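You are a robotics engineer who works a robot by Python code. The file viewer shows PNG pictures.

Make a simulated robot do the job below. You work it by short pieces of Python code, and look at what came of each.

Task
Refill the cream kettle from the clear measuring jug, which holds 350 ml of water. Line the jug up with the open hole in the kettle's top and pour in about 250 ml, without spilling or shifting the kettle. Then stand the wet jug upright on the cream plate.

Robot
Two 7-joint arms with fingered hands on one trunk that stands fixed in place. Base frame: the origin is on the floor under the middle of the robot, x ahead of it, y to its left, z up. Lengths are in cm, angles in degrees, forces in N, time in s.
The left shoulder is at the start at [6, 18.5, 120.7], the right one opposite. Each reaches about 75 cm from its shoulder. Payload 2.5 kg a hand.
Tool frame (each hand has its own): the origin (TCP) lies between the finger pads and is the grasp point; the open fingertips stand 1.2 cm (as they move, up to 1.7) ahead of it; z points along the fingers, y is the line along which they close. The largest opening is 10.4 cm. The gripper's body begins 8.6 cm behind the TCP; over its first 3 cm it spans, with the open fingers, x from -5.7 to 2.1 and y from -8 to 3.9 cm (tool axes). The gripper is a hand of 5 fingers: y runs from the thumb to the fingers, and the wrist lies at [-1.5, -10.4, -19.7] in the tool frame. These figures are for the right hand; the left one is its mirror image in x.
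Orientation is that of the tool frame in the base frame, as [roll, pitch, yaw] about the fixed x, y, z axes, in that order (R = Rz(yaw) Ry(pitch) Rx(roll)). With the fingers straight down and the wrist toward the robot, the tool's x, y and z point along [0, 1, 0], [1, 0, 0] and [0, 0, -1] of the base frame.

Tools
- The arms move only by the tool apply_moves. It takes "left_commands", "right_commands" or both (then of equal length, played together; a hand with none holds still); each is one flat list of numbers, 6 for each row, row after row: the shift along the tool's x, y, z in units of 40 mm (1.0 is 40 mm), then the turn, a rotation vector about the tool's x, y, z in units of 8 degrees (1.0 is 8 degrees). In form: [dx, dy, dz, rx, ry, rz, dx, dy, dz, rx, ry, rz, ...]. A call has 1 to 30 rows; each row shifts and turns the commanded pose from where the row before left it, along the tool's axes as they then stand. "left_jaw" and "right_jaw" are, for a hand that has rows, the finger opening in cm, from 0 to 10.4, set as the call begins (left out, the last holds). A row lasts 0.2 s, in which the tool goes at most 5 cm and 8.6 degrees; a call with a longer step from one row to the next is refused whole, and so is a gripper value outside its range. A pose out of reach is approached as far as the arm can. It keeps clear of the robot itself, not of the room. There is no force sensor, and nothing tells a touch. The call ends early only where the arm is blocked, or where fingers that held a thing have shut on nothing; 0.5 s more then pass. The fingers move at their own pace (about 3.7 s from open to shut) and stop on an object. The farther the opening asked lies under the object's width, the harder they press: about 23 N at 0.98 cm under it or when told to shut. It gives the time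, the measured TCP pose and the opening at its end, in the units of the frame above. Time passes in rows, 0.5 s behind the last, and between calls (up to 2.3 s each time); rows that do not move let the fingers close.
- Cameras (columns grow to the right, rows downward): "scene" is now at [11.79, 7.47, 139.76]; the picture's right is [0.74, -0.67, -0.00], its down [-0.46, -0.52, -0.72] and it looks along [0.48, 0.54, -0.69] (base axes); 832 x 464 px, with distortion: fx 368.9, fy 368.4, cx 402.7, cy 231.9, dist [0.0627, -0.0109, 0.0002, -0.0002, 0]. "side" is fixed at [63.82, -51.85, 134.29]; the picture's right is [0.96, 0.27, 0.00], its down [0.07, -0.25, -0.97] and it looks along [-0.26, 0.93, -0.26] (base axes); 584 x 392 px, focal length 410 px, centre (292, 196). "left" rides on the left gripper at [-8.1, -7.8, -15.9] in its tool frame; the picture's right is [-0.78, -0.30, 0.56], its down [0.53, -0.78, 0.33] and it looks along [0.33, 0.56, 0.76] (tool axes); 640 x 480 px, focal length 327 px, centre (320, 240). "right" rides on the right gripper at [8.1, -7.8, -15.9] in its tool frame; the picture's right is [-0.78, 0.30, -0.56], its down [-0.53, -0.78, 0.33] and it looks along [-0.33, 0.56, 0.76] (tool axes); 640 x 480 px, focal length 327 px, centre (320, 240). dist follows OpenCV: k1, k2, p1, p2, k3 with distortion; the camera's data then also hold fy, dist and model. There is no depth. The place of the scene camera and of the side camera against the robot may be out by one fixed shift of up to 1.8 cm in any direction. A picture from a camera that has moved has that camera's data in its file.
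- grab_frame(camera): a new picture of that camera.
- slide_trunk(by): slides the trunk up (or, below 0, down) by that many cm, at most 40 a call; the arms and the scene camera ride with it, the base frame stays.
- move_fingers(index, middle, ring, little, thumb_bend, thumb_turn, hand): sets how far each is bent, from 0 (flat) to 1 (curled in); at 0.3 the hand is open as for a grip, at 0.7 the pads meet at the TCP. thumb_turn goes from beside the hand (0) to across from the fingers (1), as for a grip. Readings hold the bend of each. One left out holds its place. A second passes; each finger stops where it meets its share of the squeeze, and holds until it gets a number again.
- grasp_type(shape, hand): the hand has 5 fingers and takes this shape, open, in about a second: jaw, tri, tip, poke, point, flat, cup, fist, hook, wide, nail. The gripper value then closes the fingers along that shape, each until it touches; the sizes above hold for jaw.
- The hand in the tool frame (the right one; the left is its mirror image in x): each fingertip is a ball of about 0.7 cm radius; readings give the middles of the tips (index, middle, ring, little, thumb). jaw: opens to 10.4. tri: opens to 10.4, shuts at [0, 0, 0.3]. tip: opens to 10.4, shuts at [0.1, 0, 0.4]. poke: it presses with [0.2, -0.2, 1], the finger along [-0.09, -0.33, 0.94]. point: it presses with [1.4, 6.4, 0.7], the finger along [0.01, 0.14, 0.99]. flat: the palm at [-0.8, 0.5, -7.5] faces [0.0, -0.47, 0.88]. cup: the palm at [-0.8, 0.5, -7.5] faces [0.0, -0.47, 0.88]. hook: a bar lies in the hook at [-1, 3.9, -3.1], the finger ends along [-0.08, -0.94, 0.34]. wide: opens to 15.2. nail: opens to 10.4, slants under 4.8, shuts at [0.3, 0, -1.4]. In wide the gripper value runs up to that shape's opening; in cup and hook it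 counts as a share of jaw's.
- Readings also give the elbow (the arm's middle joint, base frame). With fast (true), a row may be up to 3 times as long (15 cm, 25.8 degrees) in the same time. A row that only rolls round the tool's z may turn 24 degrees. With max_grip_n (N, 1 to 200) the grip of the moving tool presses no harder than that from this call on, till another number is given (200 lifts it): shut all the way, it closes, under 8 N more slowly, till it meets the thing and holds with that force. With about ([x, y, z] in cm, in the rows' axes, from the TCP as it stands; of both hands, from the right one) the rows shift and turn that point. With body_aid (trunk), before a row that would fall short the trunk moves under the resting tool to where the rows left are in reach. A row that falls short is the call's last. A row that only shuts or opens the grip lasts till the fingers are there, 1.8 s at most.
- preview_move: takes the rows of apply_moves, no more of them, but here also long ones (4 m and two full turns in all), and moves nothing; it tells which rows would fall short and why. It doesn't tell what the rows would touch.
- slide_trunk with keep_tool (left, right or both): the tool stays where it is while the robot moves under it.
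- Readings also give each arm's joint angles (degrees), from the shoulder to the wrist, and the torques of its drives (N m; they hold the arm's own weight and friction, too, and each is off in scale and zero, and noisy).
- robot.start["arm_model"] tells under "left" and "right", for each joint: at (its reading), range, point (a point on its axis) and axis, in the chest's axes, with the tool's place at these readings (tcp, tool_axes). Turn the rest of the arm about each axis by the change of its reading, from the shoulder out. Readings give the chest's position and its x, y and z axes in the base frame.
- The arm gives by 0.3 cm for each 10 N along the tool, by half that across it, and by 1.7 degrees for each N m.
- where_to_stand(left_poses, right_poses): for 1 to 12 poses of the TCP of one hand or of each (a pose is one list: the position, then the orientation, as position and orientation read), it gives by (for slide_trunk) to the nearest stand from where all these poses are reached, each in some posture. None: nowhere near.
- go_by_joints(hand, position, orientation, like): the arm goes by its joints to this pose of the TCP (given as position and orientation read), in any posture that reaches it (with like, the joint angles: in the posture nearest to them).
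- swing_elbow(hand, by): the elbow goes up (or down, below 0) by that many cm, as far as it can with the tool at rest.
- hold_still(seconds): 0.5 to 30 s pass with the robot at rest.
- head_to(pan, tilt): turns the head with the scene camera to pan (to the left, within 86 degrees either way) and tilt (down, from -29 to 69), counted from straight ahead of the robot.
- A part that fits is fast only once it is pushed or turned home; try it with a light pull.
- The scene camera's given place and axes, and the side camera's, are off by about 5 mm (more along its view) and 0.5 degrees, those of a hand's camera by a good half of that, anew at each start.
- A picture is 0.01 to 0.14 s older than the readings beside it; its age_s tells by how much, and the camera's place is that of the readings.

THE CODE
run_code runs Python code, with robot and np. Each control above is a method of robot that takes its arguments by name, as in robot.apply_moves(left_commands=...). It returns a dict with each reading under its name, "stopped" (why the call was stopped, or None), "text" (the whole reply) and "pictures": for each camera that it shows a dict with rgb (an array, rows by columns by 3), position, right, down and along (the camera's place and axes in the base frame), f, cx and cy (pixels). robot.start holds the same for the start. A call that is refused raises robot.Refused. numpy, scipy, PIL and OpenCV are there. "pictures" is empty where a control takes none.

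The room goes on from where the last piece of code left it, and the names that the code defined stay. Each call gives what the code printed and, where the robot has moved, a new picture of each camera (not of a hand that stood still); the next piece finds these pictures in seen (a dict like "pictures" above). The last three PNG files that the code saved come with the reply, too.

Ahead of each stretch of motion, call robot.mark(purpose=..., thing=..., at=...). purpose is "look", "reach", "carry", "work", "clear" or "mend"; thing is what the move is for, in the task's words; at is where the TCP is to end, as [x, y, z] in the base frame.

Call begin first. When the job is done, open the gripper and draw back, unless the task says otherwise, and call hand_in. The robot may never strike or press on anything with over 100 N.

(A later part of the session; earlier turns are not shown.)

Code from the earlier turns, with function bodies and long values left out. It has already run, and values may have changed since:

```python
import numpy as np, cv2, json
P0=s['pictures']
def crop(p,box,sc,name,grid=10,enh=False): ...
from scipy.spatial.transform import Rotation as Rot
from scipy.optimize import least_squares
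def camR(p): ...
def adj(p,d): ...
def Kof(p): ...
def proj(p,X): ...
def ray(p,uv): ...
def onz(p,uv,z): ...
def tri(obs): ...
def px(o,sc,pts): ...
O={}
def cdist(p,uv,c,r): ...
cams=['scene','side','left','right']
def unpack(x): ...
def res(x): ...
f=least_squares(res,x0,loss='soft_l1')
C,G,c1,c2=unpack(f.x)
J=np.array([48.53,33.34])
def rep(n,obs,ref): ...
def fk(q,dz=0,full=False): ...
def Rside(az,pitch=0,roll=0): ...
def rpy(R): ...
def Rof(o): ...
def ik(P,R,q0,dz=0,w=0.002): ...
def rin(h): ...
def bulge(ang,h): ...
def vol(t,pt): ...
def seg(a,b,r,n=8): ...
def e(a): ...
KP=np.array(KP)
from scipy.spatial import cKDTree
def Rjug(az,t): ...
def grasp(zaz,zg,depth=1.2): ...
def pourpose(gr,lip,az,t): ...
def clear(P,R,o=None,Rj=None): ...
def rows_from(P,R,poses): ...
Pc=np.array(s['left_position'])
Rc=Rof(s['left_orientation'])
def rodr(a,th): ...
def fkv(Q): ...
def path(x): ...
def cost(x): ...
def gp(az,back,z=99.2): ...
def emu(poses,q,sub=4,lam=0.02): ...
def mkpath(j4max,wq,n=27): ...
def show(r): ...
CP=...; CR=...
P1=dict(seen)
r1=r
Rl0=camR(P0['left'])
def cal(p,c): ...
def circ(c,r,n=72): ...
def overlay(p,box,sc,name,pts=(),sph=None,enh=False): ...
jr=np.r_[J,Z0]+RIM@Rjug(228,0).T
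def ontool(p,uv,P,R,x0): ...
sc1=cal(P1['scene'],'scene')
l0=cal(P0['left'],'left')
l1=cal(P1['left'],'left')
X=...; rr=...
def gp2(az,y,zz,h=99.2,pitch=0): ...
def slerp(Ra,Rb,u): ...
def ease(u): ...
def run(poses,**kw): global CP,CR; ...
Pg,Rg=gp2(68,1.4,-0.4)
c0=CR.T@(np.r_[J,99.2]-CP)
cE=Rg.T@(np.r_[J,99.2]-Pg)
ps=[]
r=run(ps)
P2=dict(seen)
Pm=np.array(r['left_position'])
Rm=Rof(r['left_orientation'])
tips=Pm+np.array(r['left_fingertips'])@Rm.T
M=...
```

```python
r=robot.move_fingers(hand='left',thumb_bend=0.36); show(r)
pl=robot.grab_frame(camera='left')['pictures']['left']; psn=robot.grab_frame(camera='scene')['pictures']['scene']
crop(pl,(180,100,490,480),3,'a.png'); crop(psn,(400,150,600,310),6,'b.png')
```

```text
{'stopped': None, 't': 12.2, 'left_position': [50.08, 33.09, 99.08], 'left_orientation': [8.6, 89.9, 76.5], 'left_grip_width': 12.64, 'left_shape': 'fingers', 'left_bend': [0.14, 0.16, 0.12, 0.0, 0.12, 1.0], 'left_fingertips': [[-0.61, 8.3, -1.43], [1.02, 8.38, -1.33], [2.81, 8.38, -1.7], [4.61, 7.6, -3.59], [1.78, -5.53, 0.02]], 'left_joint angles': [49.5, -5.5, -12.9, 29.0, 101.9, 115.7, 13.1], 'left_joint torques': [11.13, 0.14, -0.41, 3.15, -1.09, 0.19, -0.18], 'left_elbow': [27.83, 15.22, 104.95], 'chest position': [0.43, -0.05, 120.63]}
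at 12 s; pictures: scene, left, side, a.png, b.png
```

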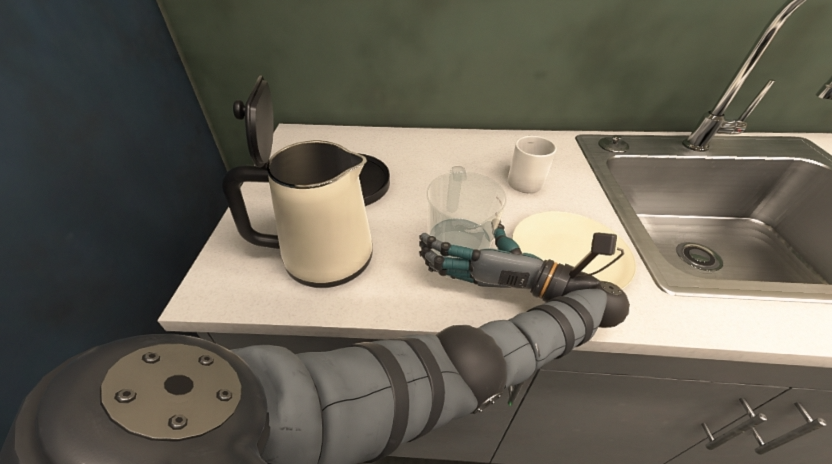

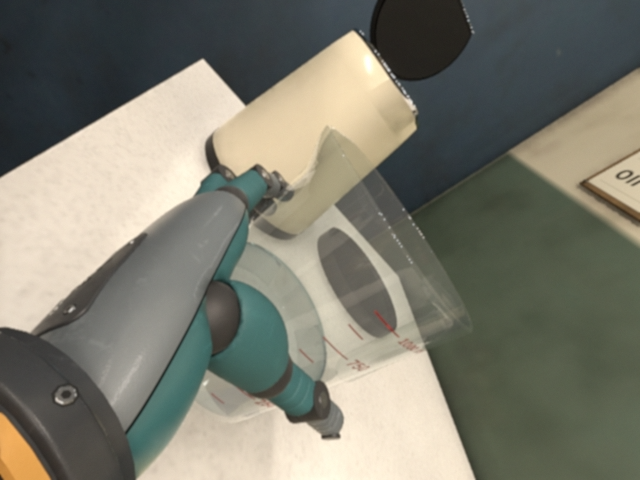

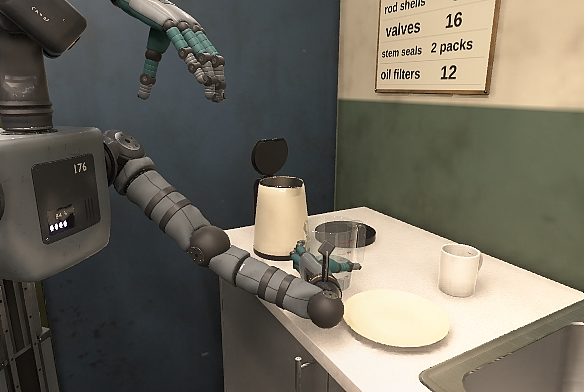

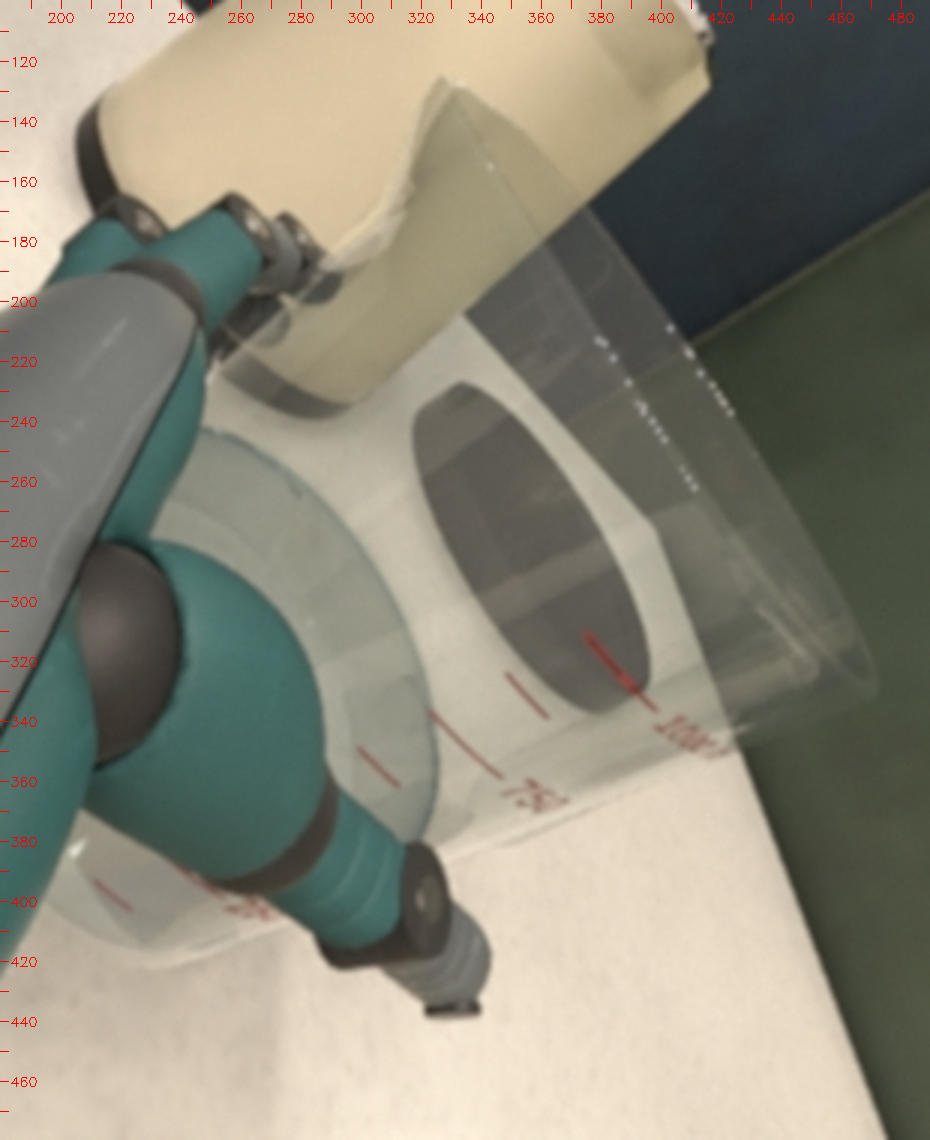

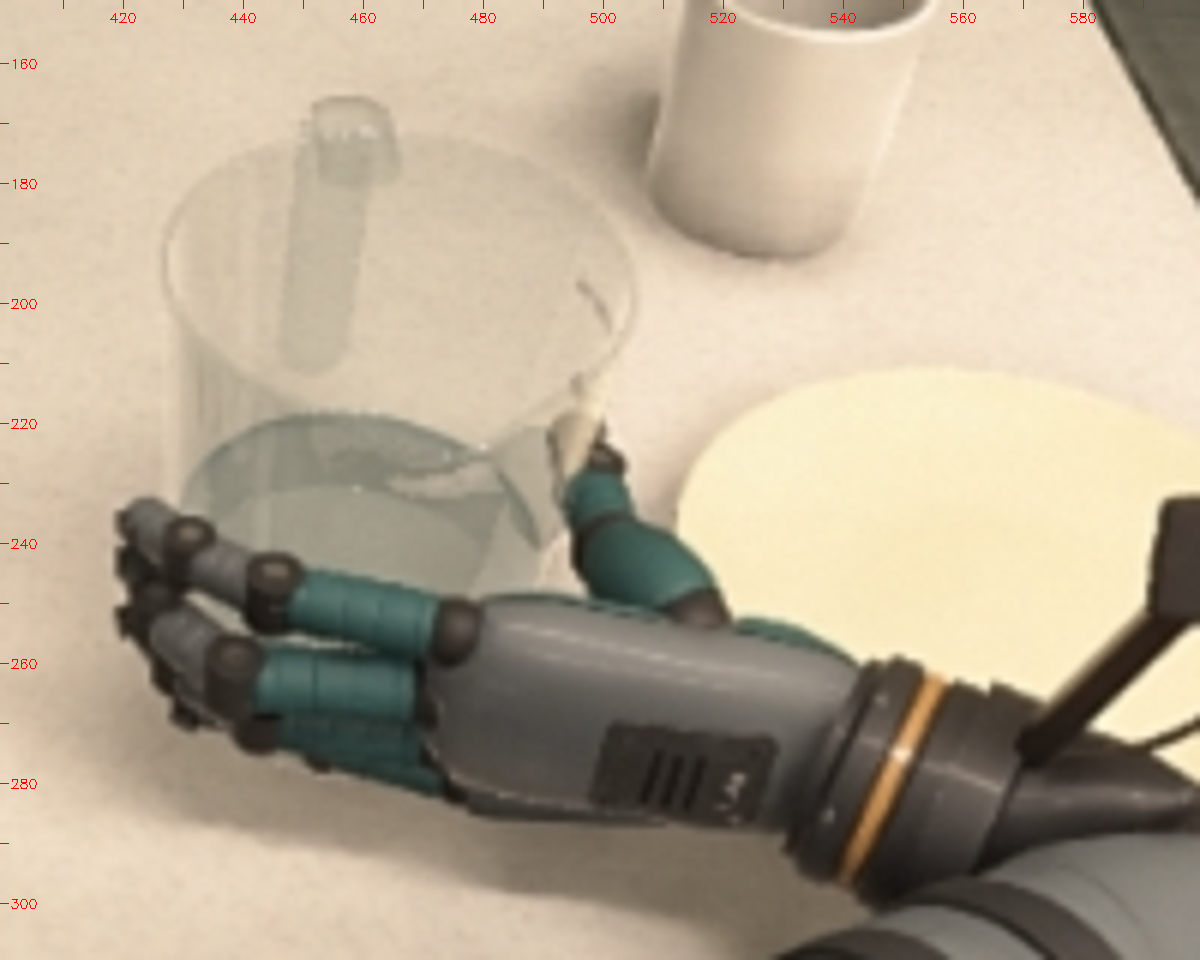

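```python
g_=robot.grab_frame(camera='left'); print(g_['text']); pl=g_['pictures']['left']
Pm=np.array(r['left_position']); Rm=Rof(r['left_orientation'])
l3=cal(pl,'left'); s3=cal(seen['scene'],'scene'); sd3=cal(seen['side'],'side')
for n,a_,b_ in (('IP',(312,402),(499,226.5)),('MCP',(268,373),(499.5,238.5))):
    X,rr=tri([(l3,a_),(s3,b_)]); print(n,Rm.T@(X-Pm),rr,np.hypot(*(X[:2]-J)))
print(Rm.T@(np.r_[J,99]-Pm))
crop(pl,(180,100,490,480),3,'a.png'); crop(seen['side'],(280,210,390,330),9,'b.png')
```

```text
taken
IP [ 1.3  -4.76 -1.8 ] [array([2.8 , 0.22]), array([-0.11,  0.79])] 6.453510663643593
MCP [ 1.38 -3.41 -4.34] [array([ 4.38, -0.08]), array([0.02, 1.19])] 6.344281257617917
[ 0.08  1.53 -0.35]
at 12 s; pictures: a.png, b.png
```

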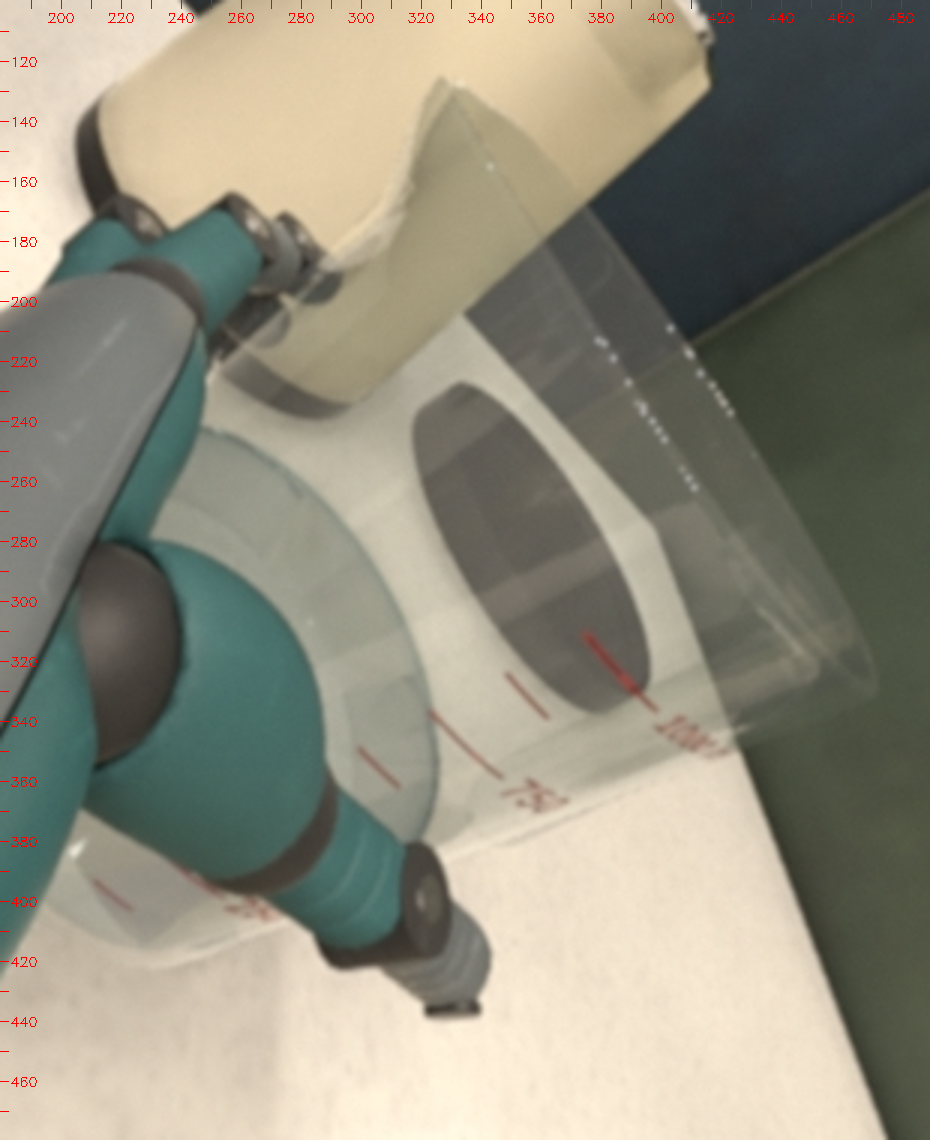

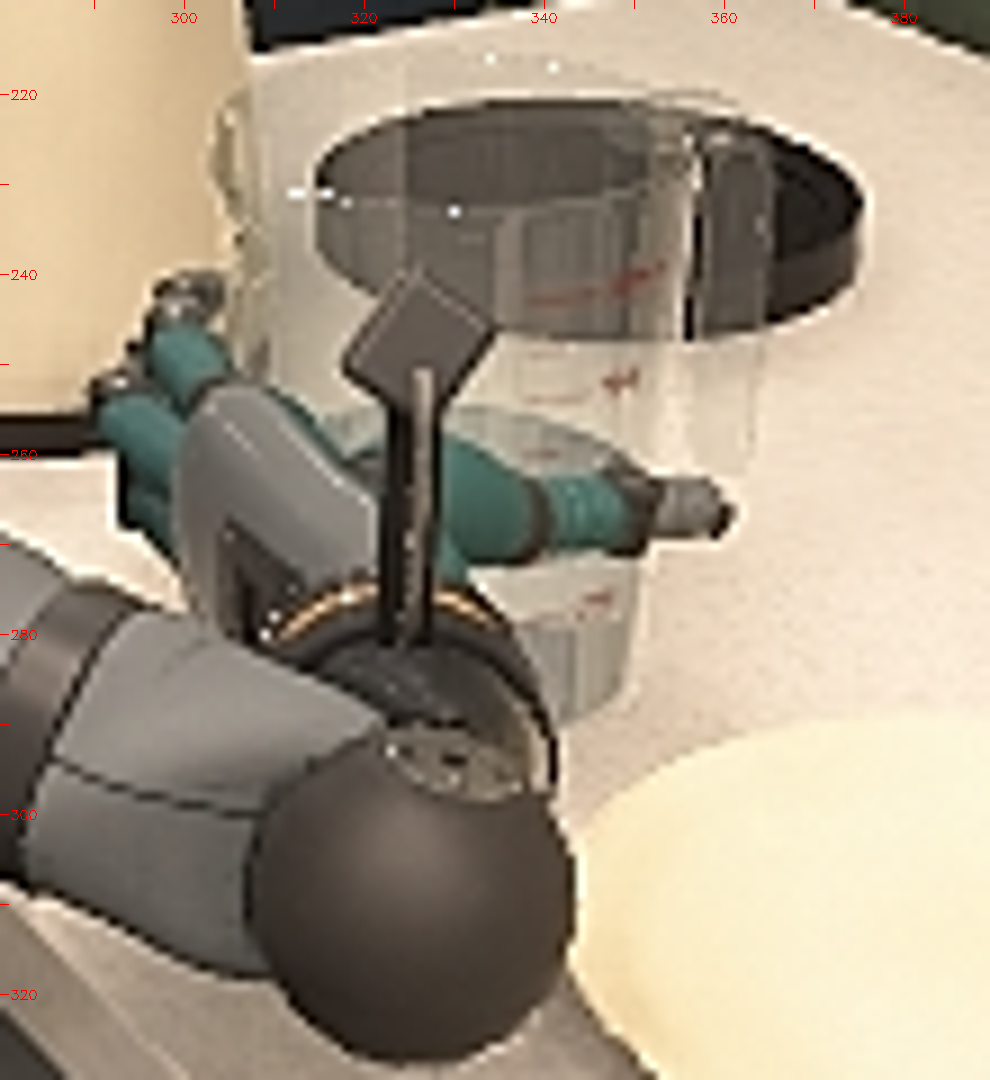

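```python
r=robot.hold_still(seconds=1.0); show(r)
```

```text
{'stopped': None, 't': 13.2, 'left_position': [50.06, 33.12, 99.09], 'left_orientation': [41.1, 89.8, 109.1], 'left_grip_width': 12.7, 'left_shape': 'fingers', 'left_bend': [0.14, 0.16, 0.12, 0.0, 0.32, 1.0], 'left_fingertips': [[-0.61, 8.3, -1.43], [1.02, 8.38, -1.33], [2.81, 8.38, -1.7], [4.64, 7.66, -3.69], [1.74, -5.64, 0.06]], 'left_joint angles': [49.6, -5.5, -12.9, 28.9, 101.9, 115.7, 13.1], 'left_joint torques': [11.59, -0.31, -0.61, 3.6, -1.1, 0.06, -0.15], 'left_elbow': [27.75, 15.6, 104.77], 'chest position': [0.42, -0.04, 120.63]}
at 13 s; pictures: scene, side
```

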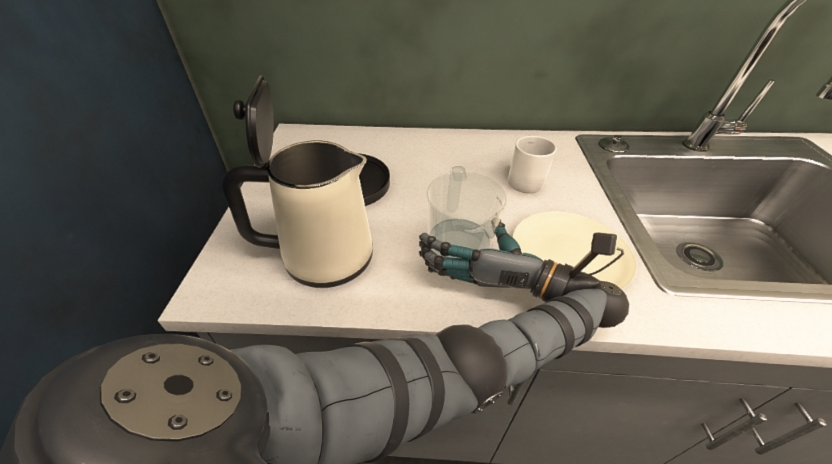

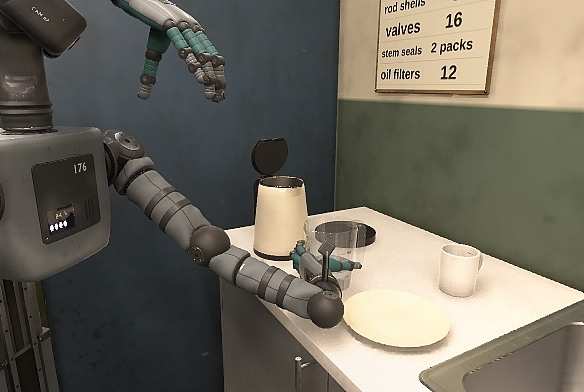

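```python
Pg2=CP+CR@np.array([-0.1,0.5,-0.55])
robot.mark(purpose='reach',thing='clear measuring jug',at=[float(v) for v in Pg2])
ps=[(CP+(Pg2-CP)*u,CR) for u in (0.5,1)]+[(Pg2,CR)]*8
r=run(ps,left_jaw=0)
pl=robot.grab_frame(camera='left')['pictures']['left']; psn=robot.grab_frame(camera='scene')['pictures']['scene']
crop(pl,(180,100,520,480),3,'a.png'); crop(psn,(400,150,600,310),6,'b.png')
```

```text
{'stopped': None, 't': 15.8, 'left_position': [49.16, 32.72, 99.24], 'left_orientation': [57.9, 89.7, 125.9], 'left_grip_width': 11.58, 'left_shape': 'wide', 'left_bend': [0.28, 0.27, 0.27, 0.3, 0.38, 0.98], 'left_fingertips': [[-0.57, 6.51, -0.2], [1.07, 6.41, 0.19], [2.72, 6.41, -0.3], [4.26, 5.78, -2.01], [-0.2, -5.54, 0.19]], 'left_joint angles': [45.9, -5.4, -12.5, 36.0, 99.2, 116.5, 9.2], 'left_joint torques': [11.49, -0.22, -0.57, 3.64, -1.08, -0.15, -0.07], 'left_elbow': [26.43, 15.37, 103.34], "left joints allow a turn about the tool's z of": [160.0, -80.0], 'chest position': [0.4, -0.04, 120.63]}
err [-0.15 -0.14 -0.06] [0.24 0.18 0.  ]
at 16 s; pictures: scene, left, side, a.png, b.png
```

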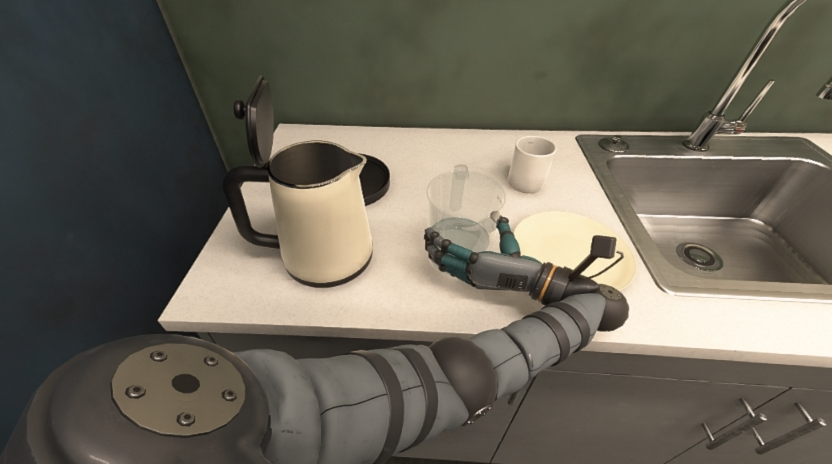

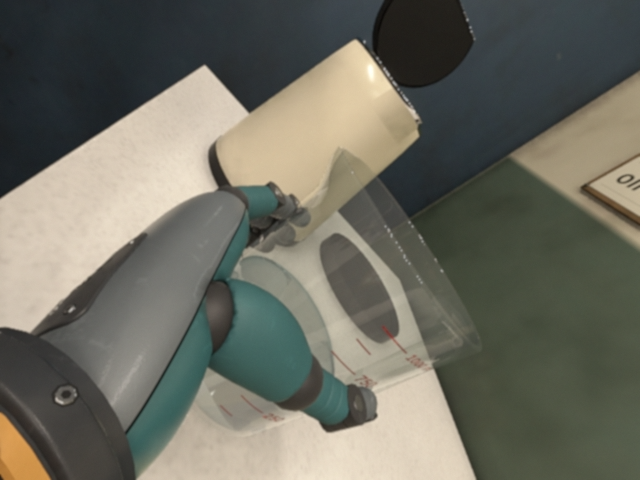

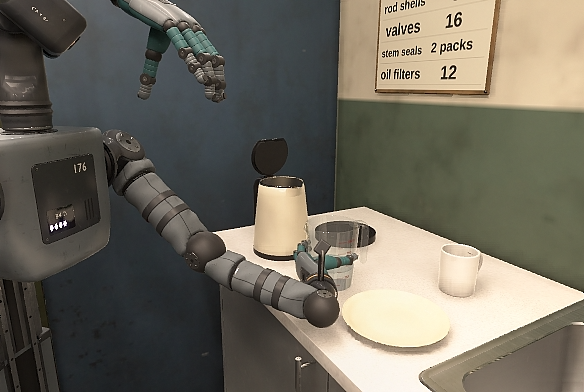

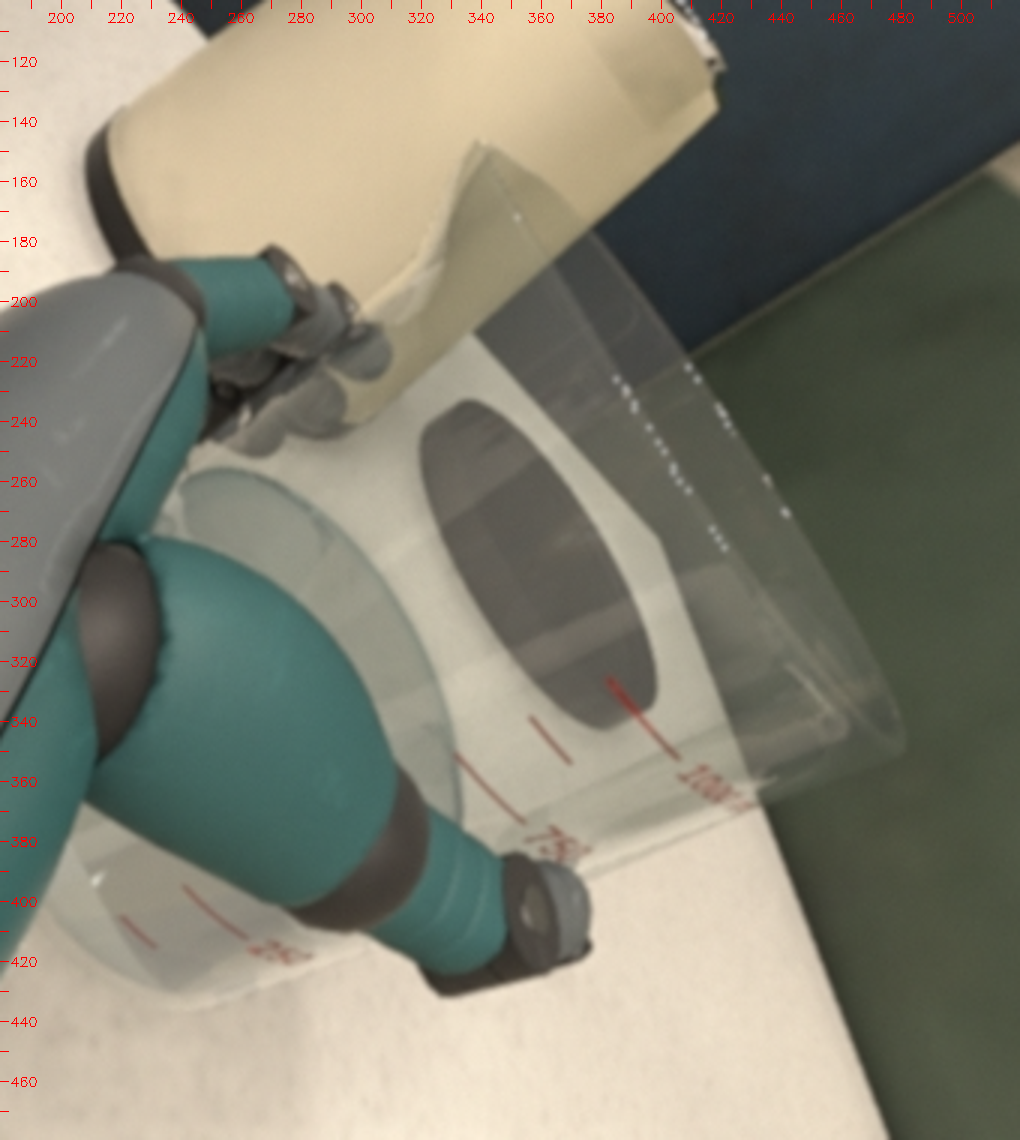

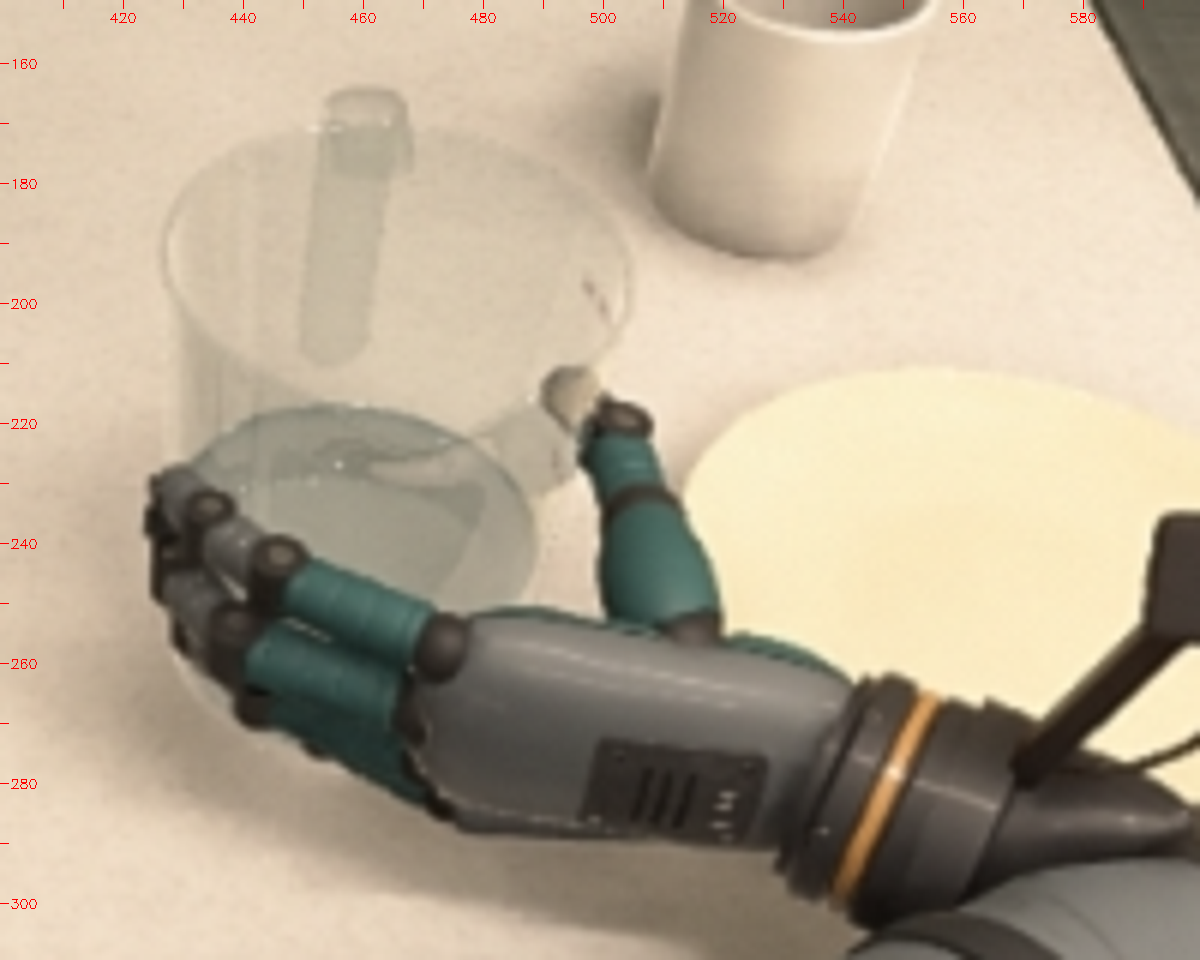

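```python
r3=r
pl=robot.grab_frame(camera='left')['pictures']['left']; P3={'left':pl,'scene':seen['scene'],'side':seen['side']}
E={'l2':P2['left'],'l1':P1['left']}
O2={'jrim':{'l2':px((180,100),4,[(790,278),(888,427),(920,470),(970,543),(1057,680),(1127,800),(1160,880),(770,405),(838,510),(880,577),(920,640)]),'l1':px((60,0),3,[(1033,803),(1066,850),(1101,902),(940,714),(1205,1120)])},
 'jwat':{'l2':px((180,100),4,[(275,570),(340,600),(430,670),(510,765),(560,870),(583,990),(575,1090),(550,1135)]),'l1':px((60,0),3,[(700,908),(882,1160),(872,1232)])},
 'krim':{'l1':px((60,0),3,[(757,127),(855,250),(905,322)]),'l2':px((170,20),3,[(556,32),(625,100),(665,160)])},
 'kbot':{'l1':px((60,0),3,[(315,465),(328,540),(368,605),(575,745)]),'l2':px((180,100),4,[(103,185),(112,245),(360,540),(430,558)])}}
def lcal(p,d): R=camR(p); return adj(p,np.r_[R@d[:3],R@d[3:]])
def res2(x):
    r_=list(res(x)); C_,G_,c1_,_=unpack(x); d=np.r_[Rl0.T@x[12:15],Rl0.T@x[15:18]]
    EC={k:lcal(p,d) for k,p in E.items()}
    for k,o in O2.items():
        for c,uv in o.items(): r_+=list(cdist(EC[c],uv,*G_[k])/1.2)
    r_+=list((proj(EC['l1'],c1_)[0]-px((60,0),3,[(86,41)])[0])/1.2)+list((proj(EC['l2'],c1_)[0]-px((170,20),3,[(99,115)])[0])/1.2)
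    t1=np.array(r1['left_position'])+np.array(r1['left_fingertips'])@Rof(r1['left_orientation']).T
    r_+=list(((proj(EC['l1'],t1[:2])-px((60,0),3,[(675,578),(622,620)]))/2).ravel())
    return np.array(r_)
f2=least_squares(res2,f.x,loss='soft_l1'); C,G,c1,c2=unpack(f2.x)
DX={c:f2.x[6*i:6*i+6] for i,c in enumerate(cams)}; dl=np.r_[Rl0.T@DX['left'][:3],Rl0.T@DX['left'][3:]]
print(f2.x[:24].reshape(4,6),c1)
for k,v in G.items(): print(k,np.array(v[0]),round(v[1],2),{c:round(float(np.sqrt(np.mean(cdist(C[c],uv,*v)**2))),2) for c,uv in O[k].items()},{c:round(float(np.sqrt(np.mean(cdist(cal(E[c],'left'),uv,*v)**2))),2) for c,uv in O2.get(k,{}).items()})
crop(pl,(180,120,500,450),4,'a.png',enh=True)
```

```text
[[-0.29 -0.38  0.3  -0.15 -0.41  0.19]
 [ 0.14  0.2   0.91 -0.    0.01  0.  ]
 [ 0.44 -0.    0.14 -0.38  0.05 -0.03]
 [-0.12  0.17 -0.34  0.03 -0.07  0.04]] [ 5.76 54.84 91.02]
jrim [ 48.49  33.36 105.42] 5.91 {'scene': 0.37, 'right': 0.64, 'left': 0.51, 'side': 0.75} {'l2': 0.63, 'l1': 0.82}
jwat [48.49 33.36 95.9 ] 5.06 {'scene': 0.39, 'right': 0.39, 'left': 0.33, 'side': 0.21} {'l2': 0.62, 'l1': 0.55}
jbot [48.49 33.36 91.27] 4.72 {'scene': 0.31, 'right': 0.3, 'left': 0.19, 'side': 0.35} {}
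krim [ 32.15  49.35 110.41] 5.76 {'scene': 0.36, 'side': 0.75, 'left': 0.91} {'l1': 0.94, 'l2': 0.88}
kbot [32.15 49.35 91.12] 7.67 {'scene': 0.67, 'side': 0.2, 'left': 0.36} {'l1': 0.72, 'l2': 0.36}
plate [63.63 20.65 92.97] 9.92 {'scene': 1.03, 'right': 0.46, 'left': 0.5, 'side': 0.37} {}
mug [ 76.44  38.56 100.25] 4.03 {'scene': 0.41, 'right': 0.38, 'left': 0.59, 'side': 0.49} {}
at 16 s; pictures: a.png
```

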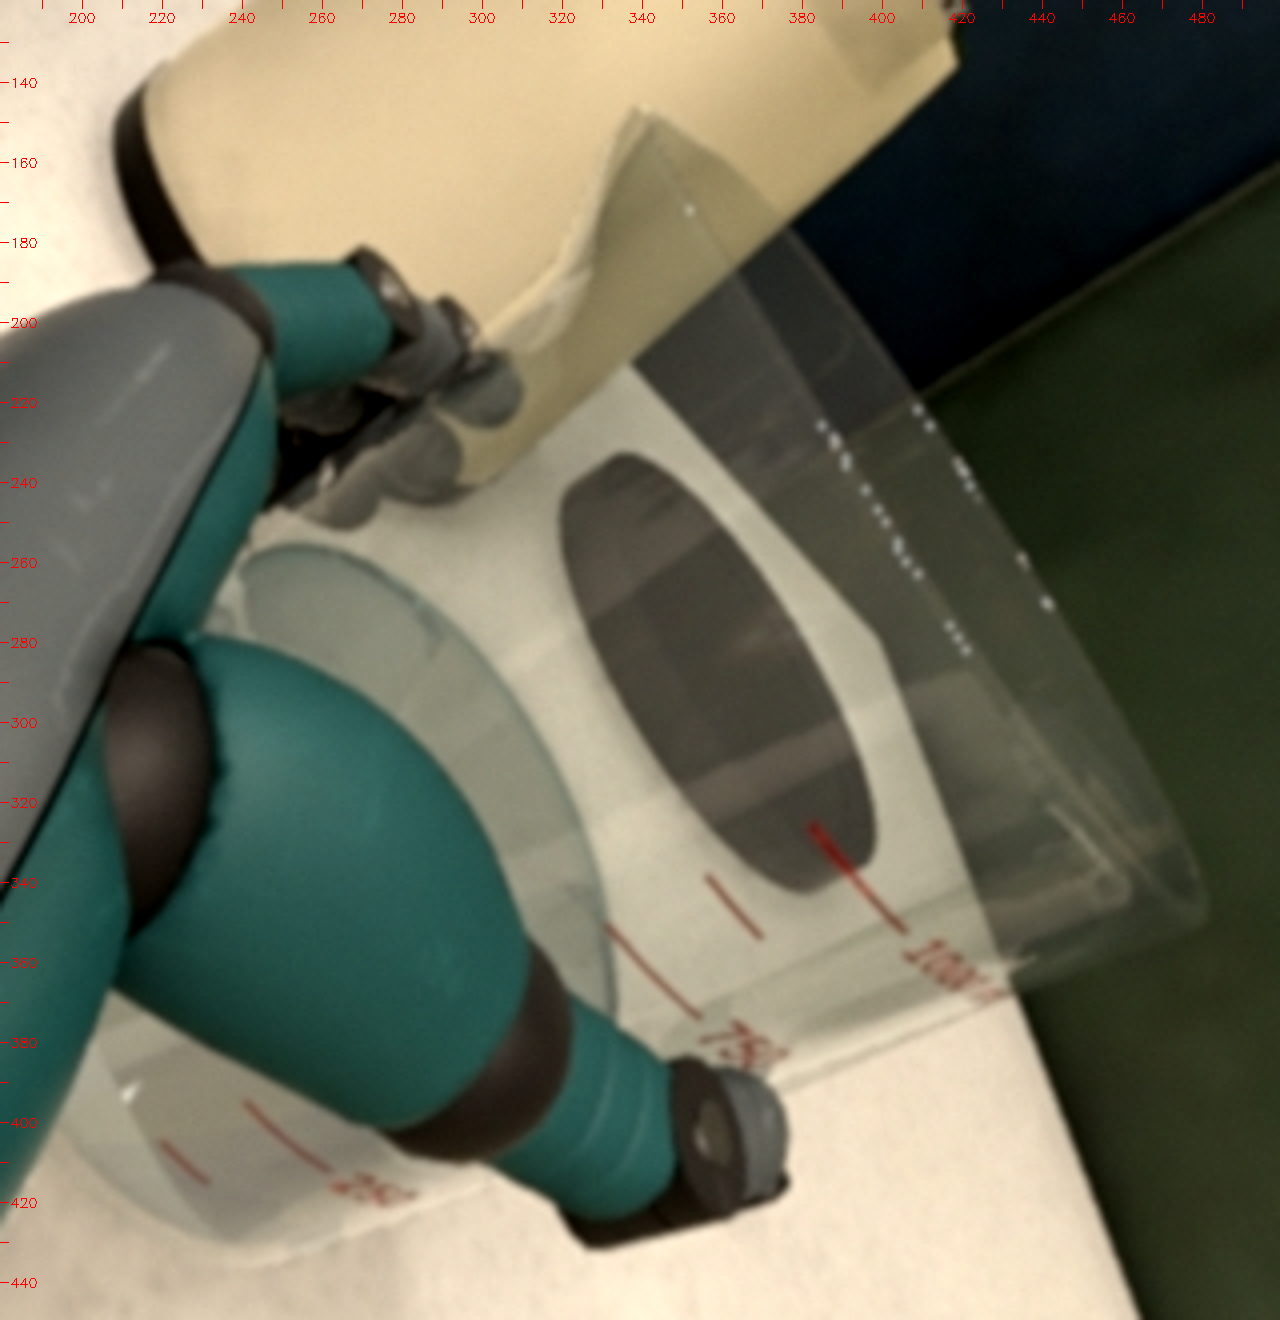

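```python
J=np.array(G['jrim'][0][:2]); K=np.array(G['krim'][0][:2]); Z0=c1[2]; H=G['jrim'][0][2]-Z0; KZ=110.5
KP=KP+[-0.02,-0.15,0.25]; KT=cKDTree(KP)
def rin(h): return 4.73+(h-0.25)*0.0745
l2=cal(P2['left'],'left'); Rj0=Rjug(228.3,0); oj0=np.r_[J,Z0]
def oncone(p,uv,o,Rj,off=0.2,far=False):
    a=Rj.T@(p['position']-o); out=[]
    for d in ray(p,uv)@Rj:
        r0=rin(a[2])+off; k=0.0745*d[2]
        t=np.roots([d[0]**2+d[1]**2-k*k,2*(a[0]*d[0]+a[1]*d[1]-r0*k),a[0]**2+a[1]**2-r0*r0]).real
        out.append(a+d*(t.max() if far else t.min()))
    return np.array(out)
m2=px((180,100),4,[(780,845),(877,946),(674,897),(731,959),(572,948),(670,1040),(120,1177),(173,1215)])
F=oncone(l2,m2,oj0,Rj0); print(np.c_[F,np.degrees(np.arctan2(F[:,1],F[:,0]))])
def Vh(h): return np.pi/3*(h-.25)*(rin(.25)**2+rin(.25)*rin(h)+rin(h)**2)
print(Vh(F[:,2]))
def onsym(p,uv,o,Rj):
    a=Rj.T@(p['position']-o); d=ray(p,uv)@Rj; return a+d*(-a[1]/d[:,1])[:,None]
SP=onsym(l2,px((180,100),4,[(588,98),(560,140),(537,195),(515,250),(490,285),(440,328)]),oj0,Rj0); print(SP,rin(SP[:,2]))
F=np.vstack([F,SP[0]])
def pnp(p,idx,uv,o,Rj,rim=None):
    def rr(x):
        R=Rot.from_rotvec(x[3:]).as_matrix()@Rj; r_=list((proj(p,o+x[:3]+F[idx]@R.T)-uv).ravel())
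        if rim is not None:
            q=dict(p); q['position']=R.T@(p['position']-o-x[:3]); q['right'],q['down'],q['along']=(R.T@camR(p)).T
            r_+=list(cdist(q,rim,(0,0,H),5.91)*0.4)
        return np.array(r_)
    f_=least_squares(rr,np.zeros(6)); return o+f_.x[:3],Rot.from_rotvec(f_.x[3:]).as_matrix()@Rj,np.sqrt(np.mean(f_.fun**2))
m3=px((180,120),4,[(811,823),(907,933),(707,875),(763,940),(606,922),(702,1020),(162,1140),(210,1183),(638,103)])
l3=cal(P3['left'],'left')
oj,Rj,er=pnp(l3,list(range(9)),m3,oj0,Rj0,px((180,120),4,[(822,425),(878,510),(918,574),(966,650),(918,410),(965,473),(1047,603),(1195,860),(790,232)]))
print(oj,Rot.from_matrix(Rj).as_euler('ZYX',degrees=True),er)
m3=np.vstack([m3,px((180,120),4,[(245,1100),(330,1172)])]); F=np.vstack([F,oncone(l3,m3[9:],oj,Rj)])
def TP(r): return np.array(r['left_position']),Rof(r['left_orientation'])
Pm,Rm=TP(r3); print('axis in tool',Rm.T@(oj+Rj@[0,0,8.2]-Pm))
robot.mark(purpose='carry',thing='clear measuring jug',at=[40.0,39.0,119.0])
Pl=CP+[0.1,0.2,3.0]
r=run([(CP+(Pl-CP)*ease(u),CR) for u in np.linspace(0,1,6)[1:]]); r4=r
pl=r['pictures']['left']; crop(pl,(180,120,500,450),4,'a.png',enh=True)
```

```text
[[ 1.99  5.46 12.07 70.  ]
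 [ 0.27  5.81 12.1  87.37]
 [ 1.96  5.37 10.76 69.94]
 [ 0.97  5.63 10.76 80.25]
 [ 1.92  5.27  9.4  69.98]
 [ 0.15  5.61  9.39 88.47]
 [ 1.67  4.76  1.74 70.7 ]
 [ 0.76  4.99  1.78 81.28]]
[994.71 998.21 868.14 867.71 740.46 739.23 107.32 110.26]
[[ 7.24  0.   14.44]
 [ 7.08  0.   13.93]
 [ 6.76  0.   13.36]
 [ 6.42  0.   12.77]
 [ 6.28  0.   12.28]
 [ 6.24  0.   11.49]] [5.79 5.75 5.71 5.66 5.63 5.57]
[48.82 33.75 90.99] [-135.96    0.13    0.01] 0.3186442420497888
axis in tool [0.06 0.71 0.82]
{'stopped': None, 't': 18.1, 'left_position': [49.18, 32.85, 102.21], 'left_orientation': [106.1, 90.0, 174.0], 'left_grip_width': 10.85, 'left_shape': 'wide', 'left_bend': [0.28, 0.28, 0.29, 0.31, 0.32, 0.97], 'left_fingertips': [[-0.47, 6.4, -0.01], [1.29, 6.32, 0.17], [2.79, 6.05, -0.06], [4.31, 5.74, -1.91], [0.01, -5.63, 0.33]], 'left_joint angles': [44.1, -6.4, -8.5, 45.7, 91.3, 115.5, 0.1], 'left_joint torques': [13.03, 0.54, -1.43, 4.71, -2.41, -0.01, 0.05], 'left_elbow': [26.19, 15.17, 102.72], "left joints allow a turn about the tool's z of": [160.0, -70.0], 'chest position': [0.57, 0.04, 120.73]}
err [-0.23 -0.21 -0.09] [ 0.   0.  -0.1]
Traceback (most recent call last):
  File "code23", line 39, in <module>
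    pl=r['pictures']['left']; crop(pl,(180,120,500,450),4,'a.png',enh=True)
       ~~~~~~~~~~~~~^^^^^^^^
KeyError: 'left'
at 18 s; pictures: scene, left, side
```

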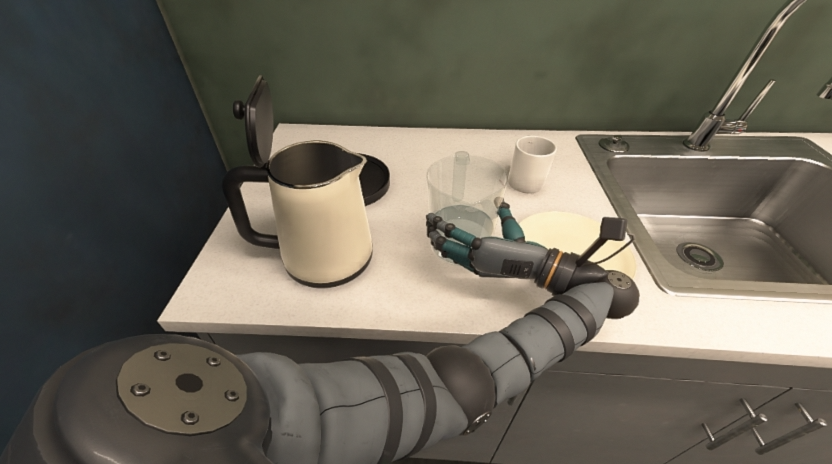

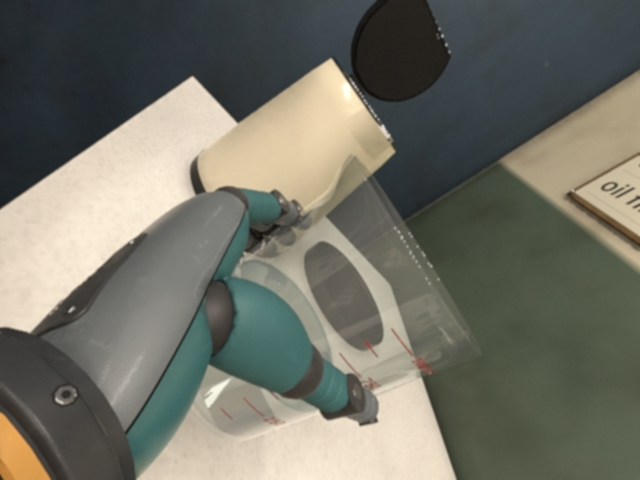

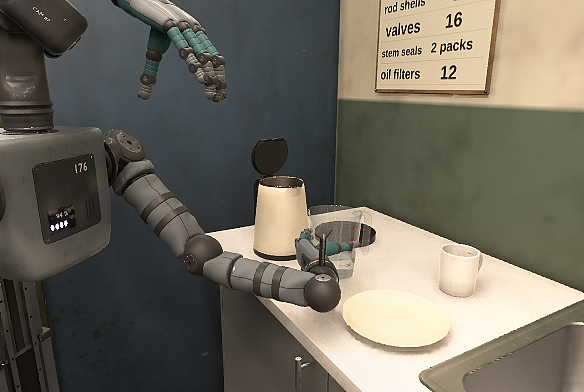

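```python
P4=dict(seen); pl=robot.grab_frame(camera='left')['pictures']['left']
crop(P4['left'],(180,120,500,450),4,'a.png',enh=True)
crop(P4['scene'],(400,140,600,300),6,'b.png')
crop(P4['side'],(280,190,390,320),8,'c.png')
print(np.abs(cv2.GaussianBlur(pl['rgb'].astype(float),(0,0),1.5)-cv2.GaussianBlur(P4['left']['rgb'].astype(float),(0,0),1.5))[300:430,200:440].max())
```

```text
6.6124896864715765
at 18 s; pictures: a.png, b.png, c.png
```

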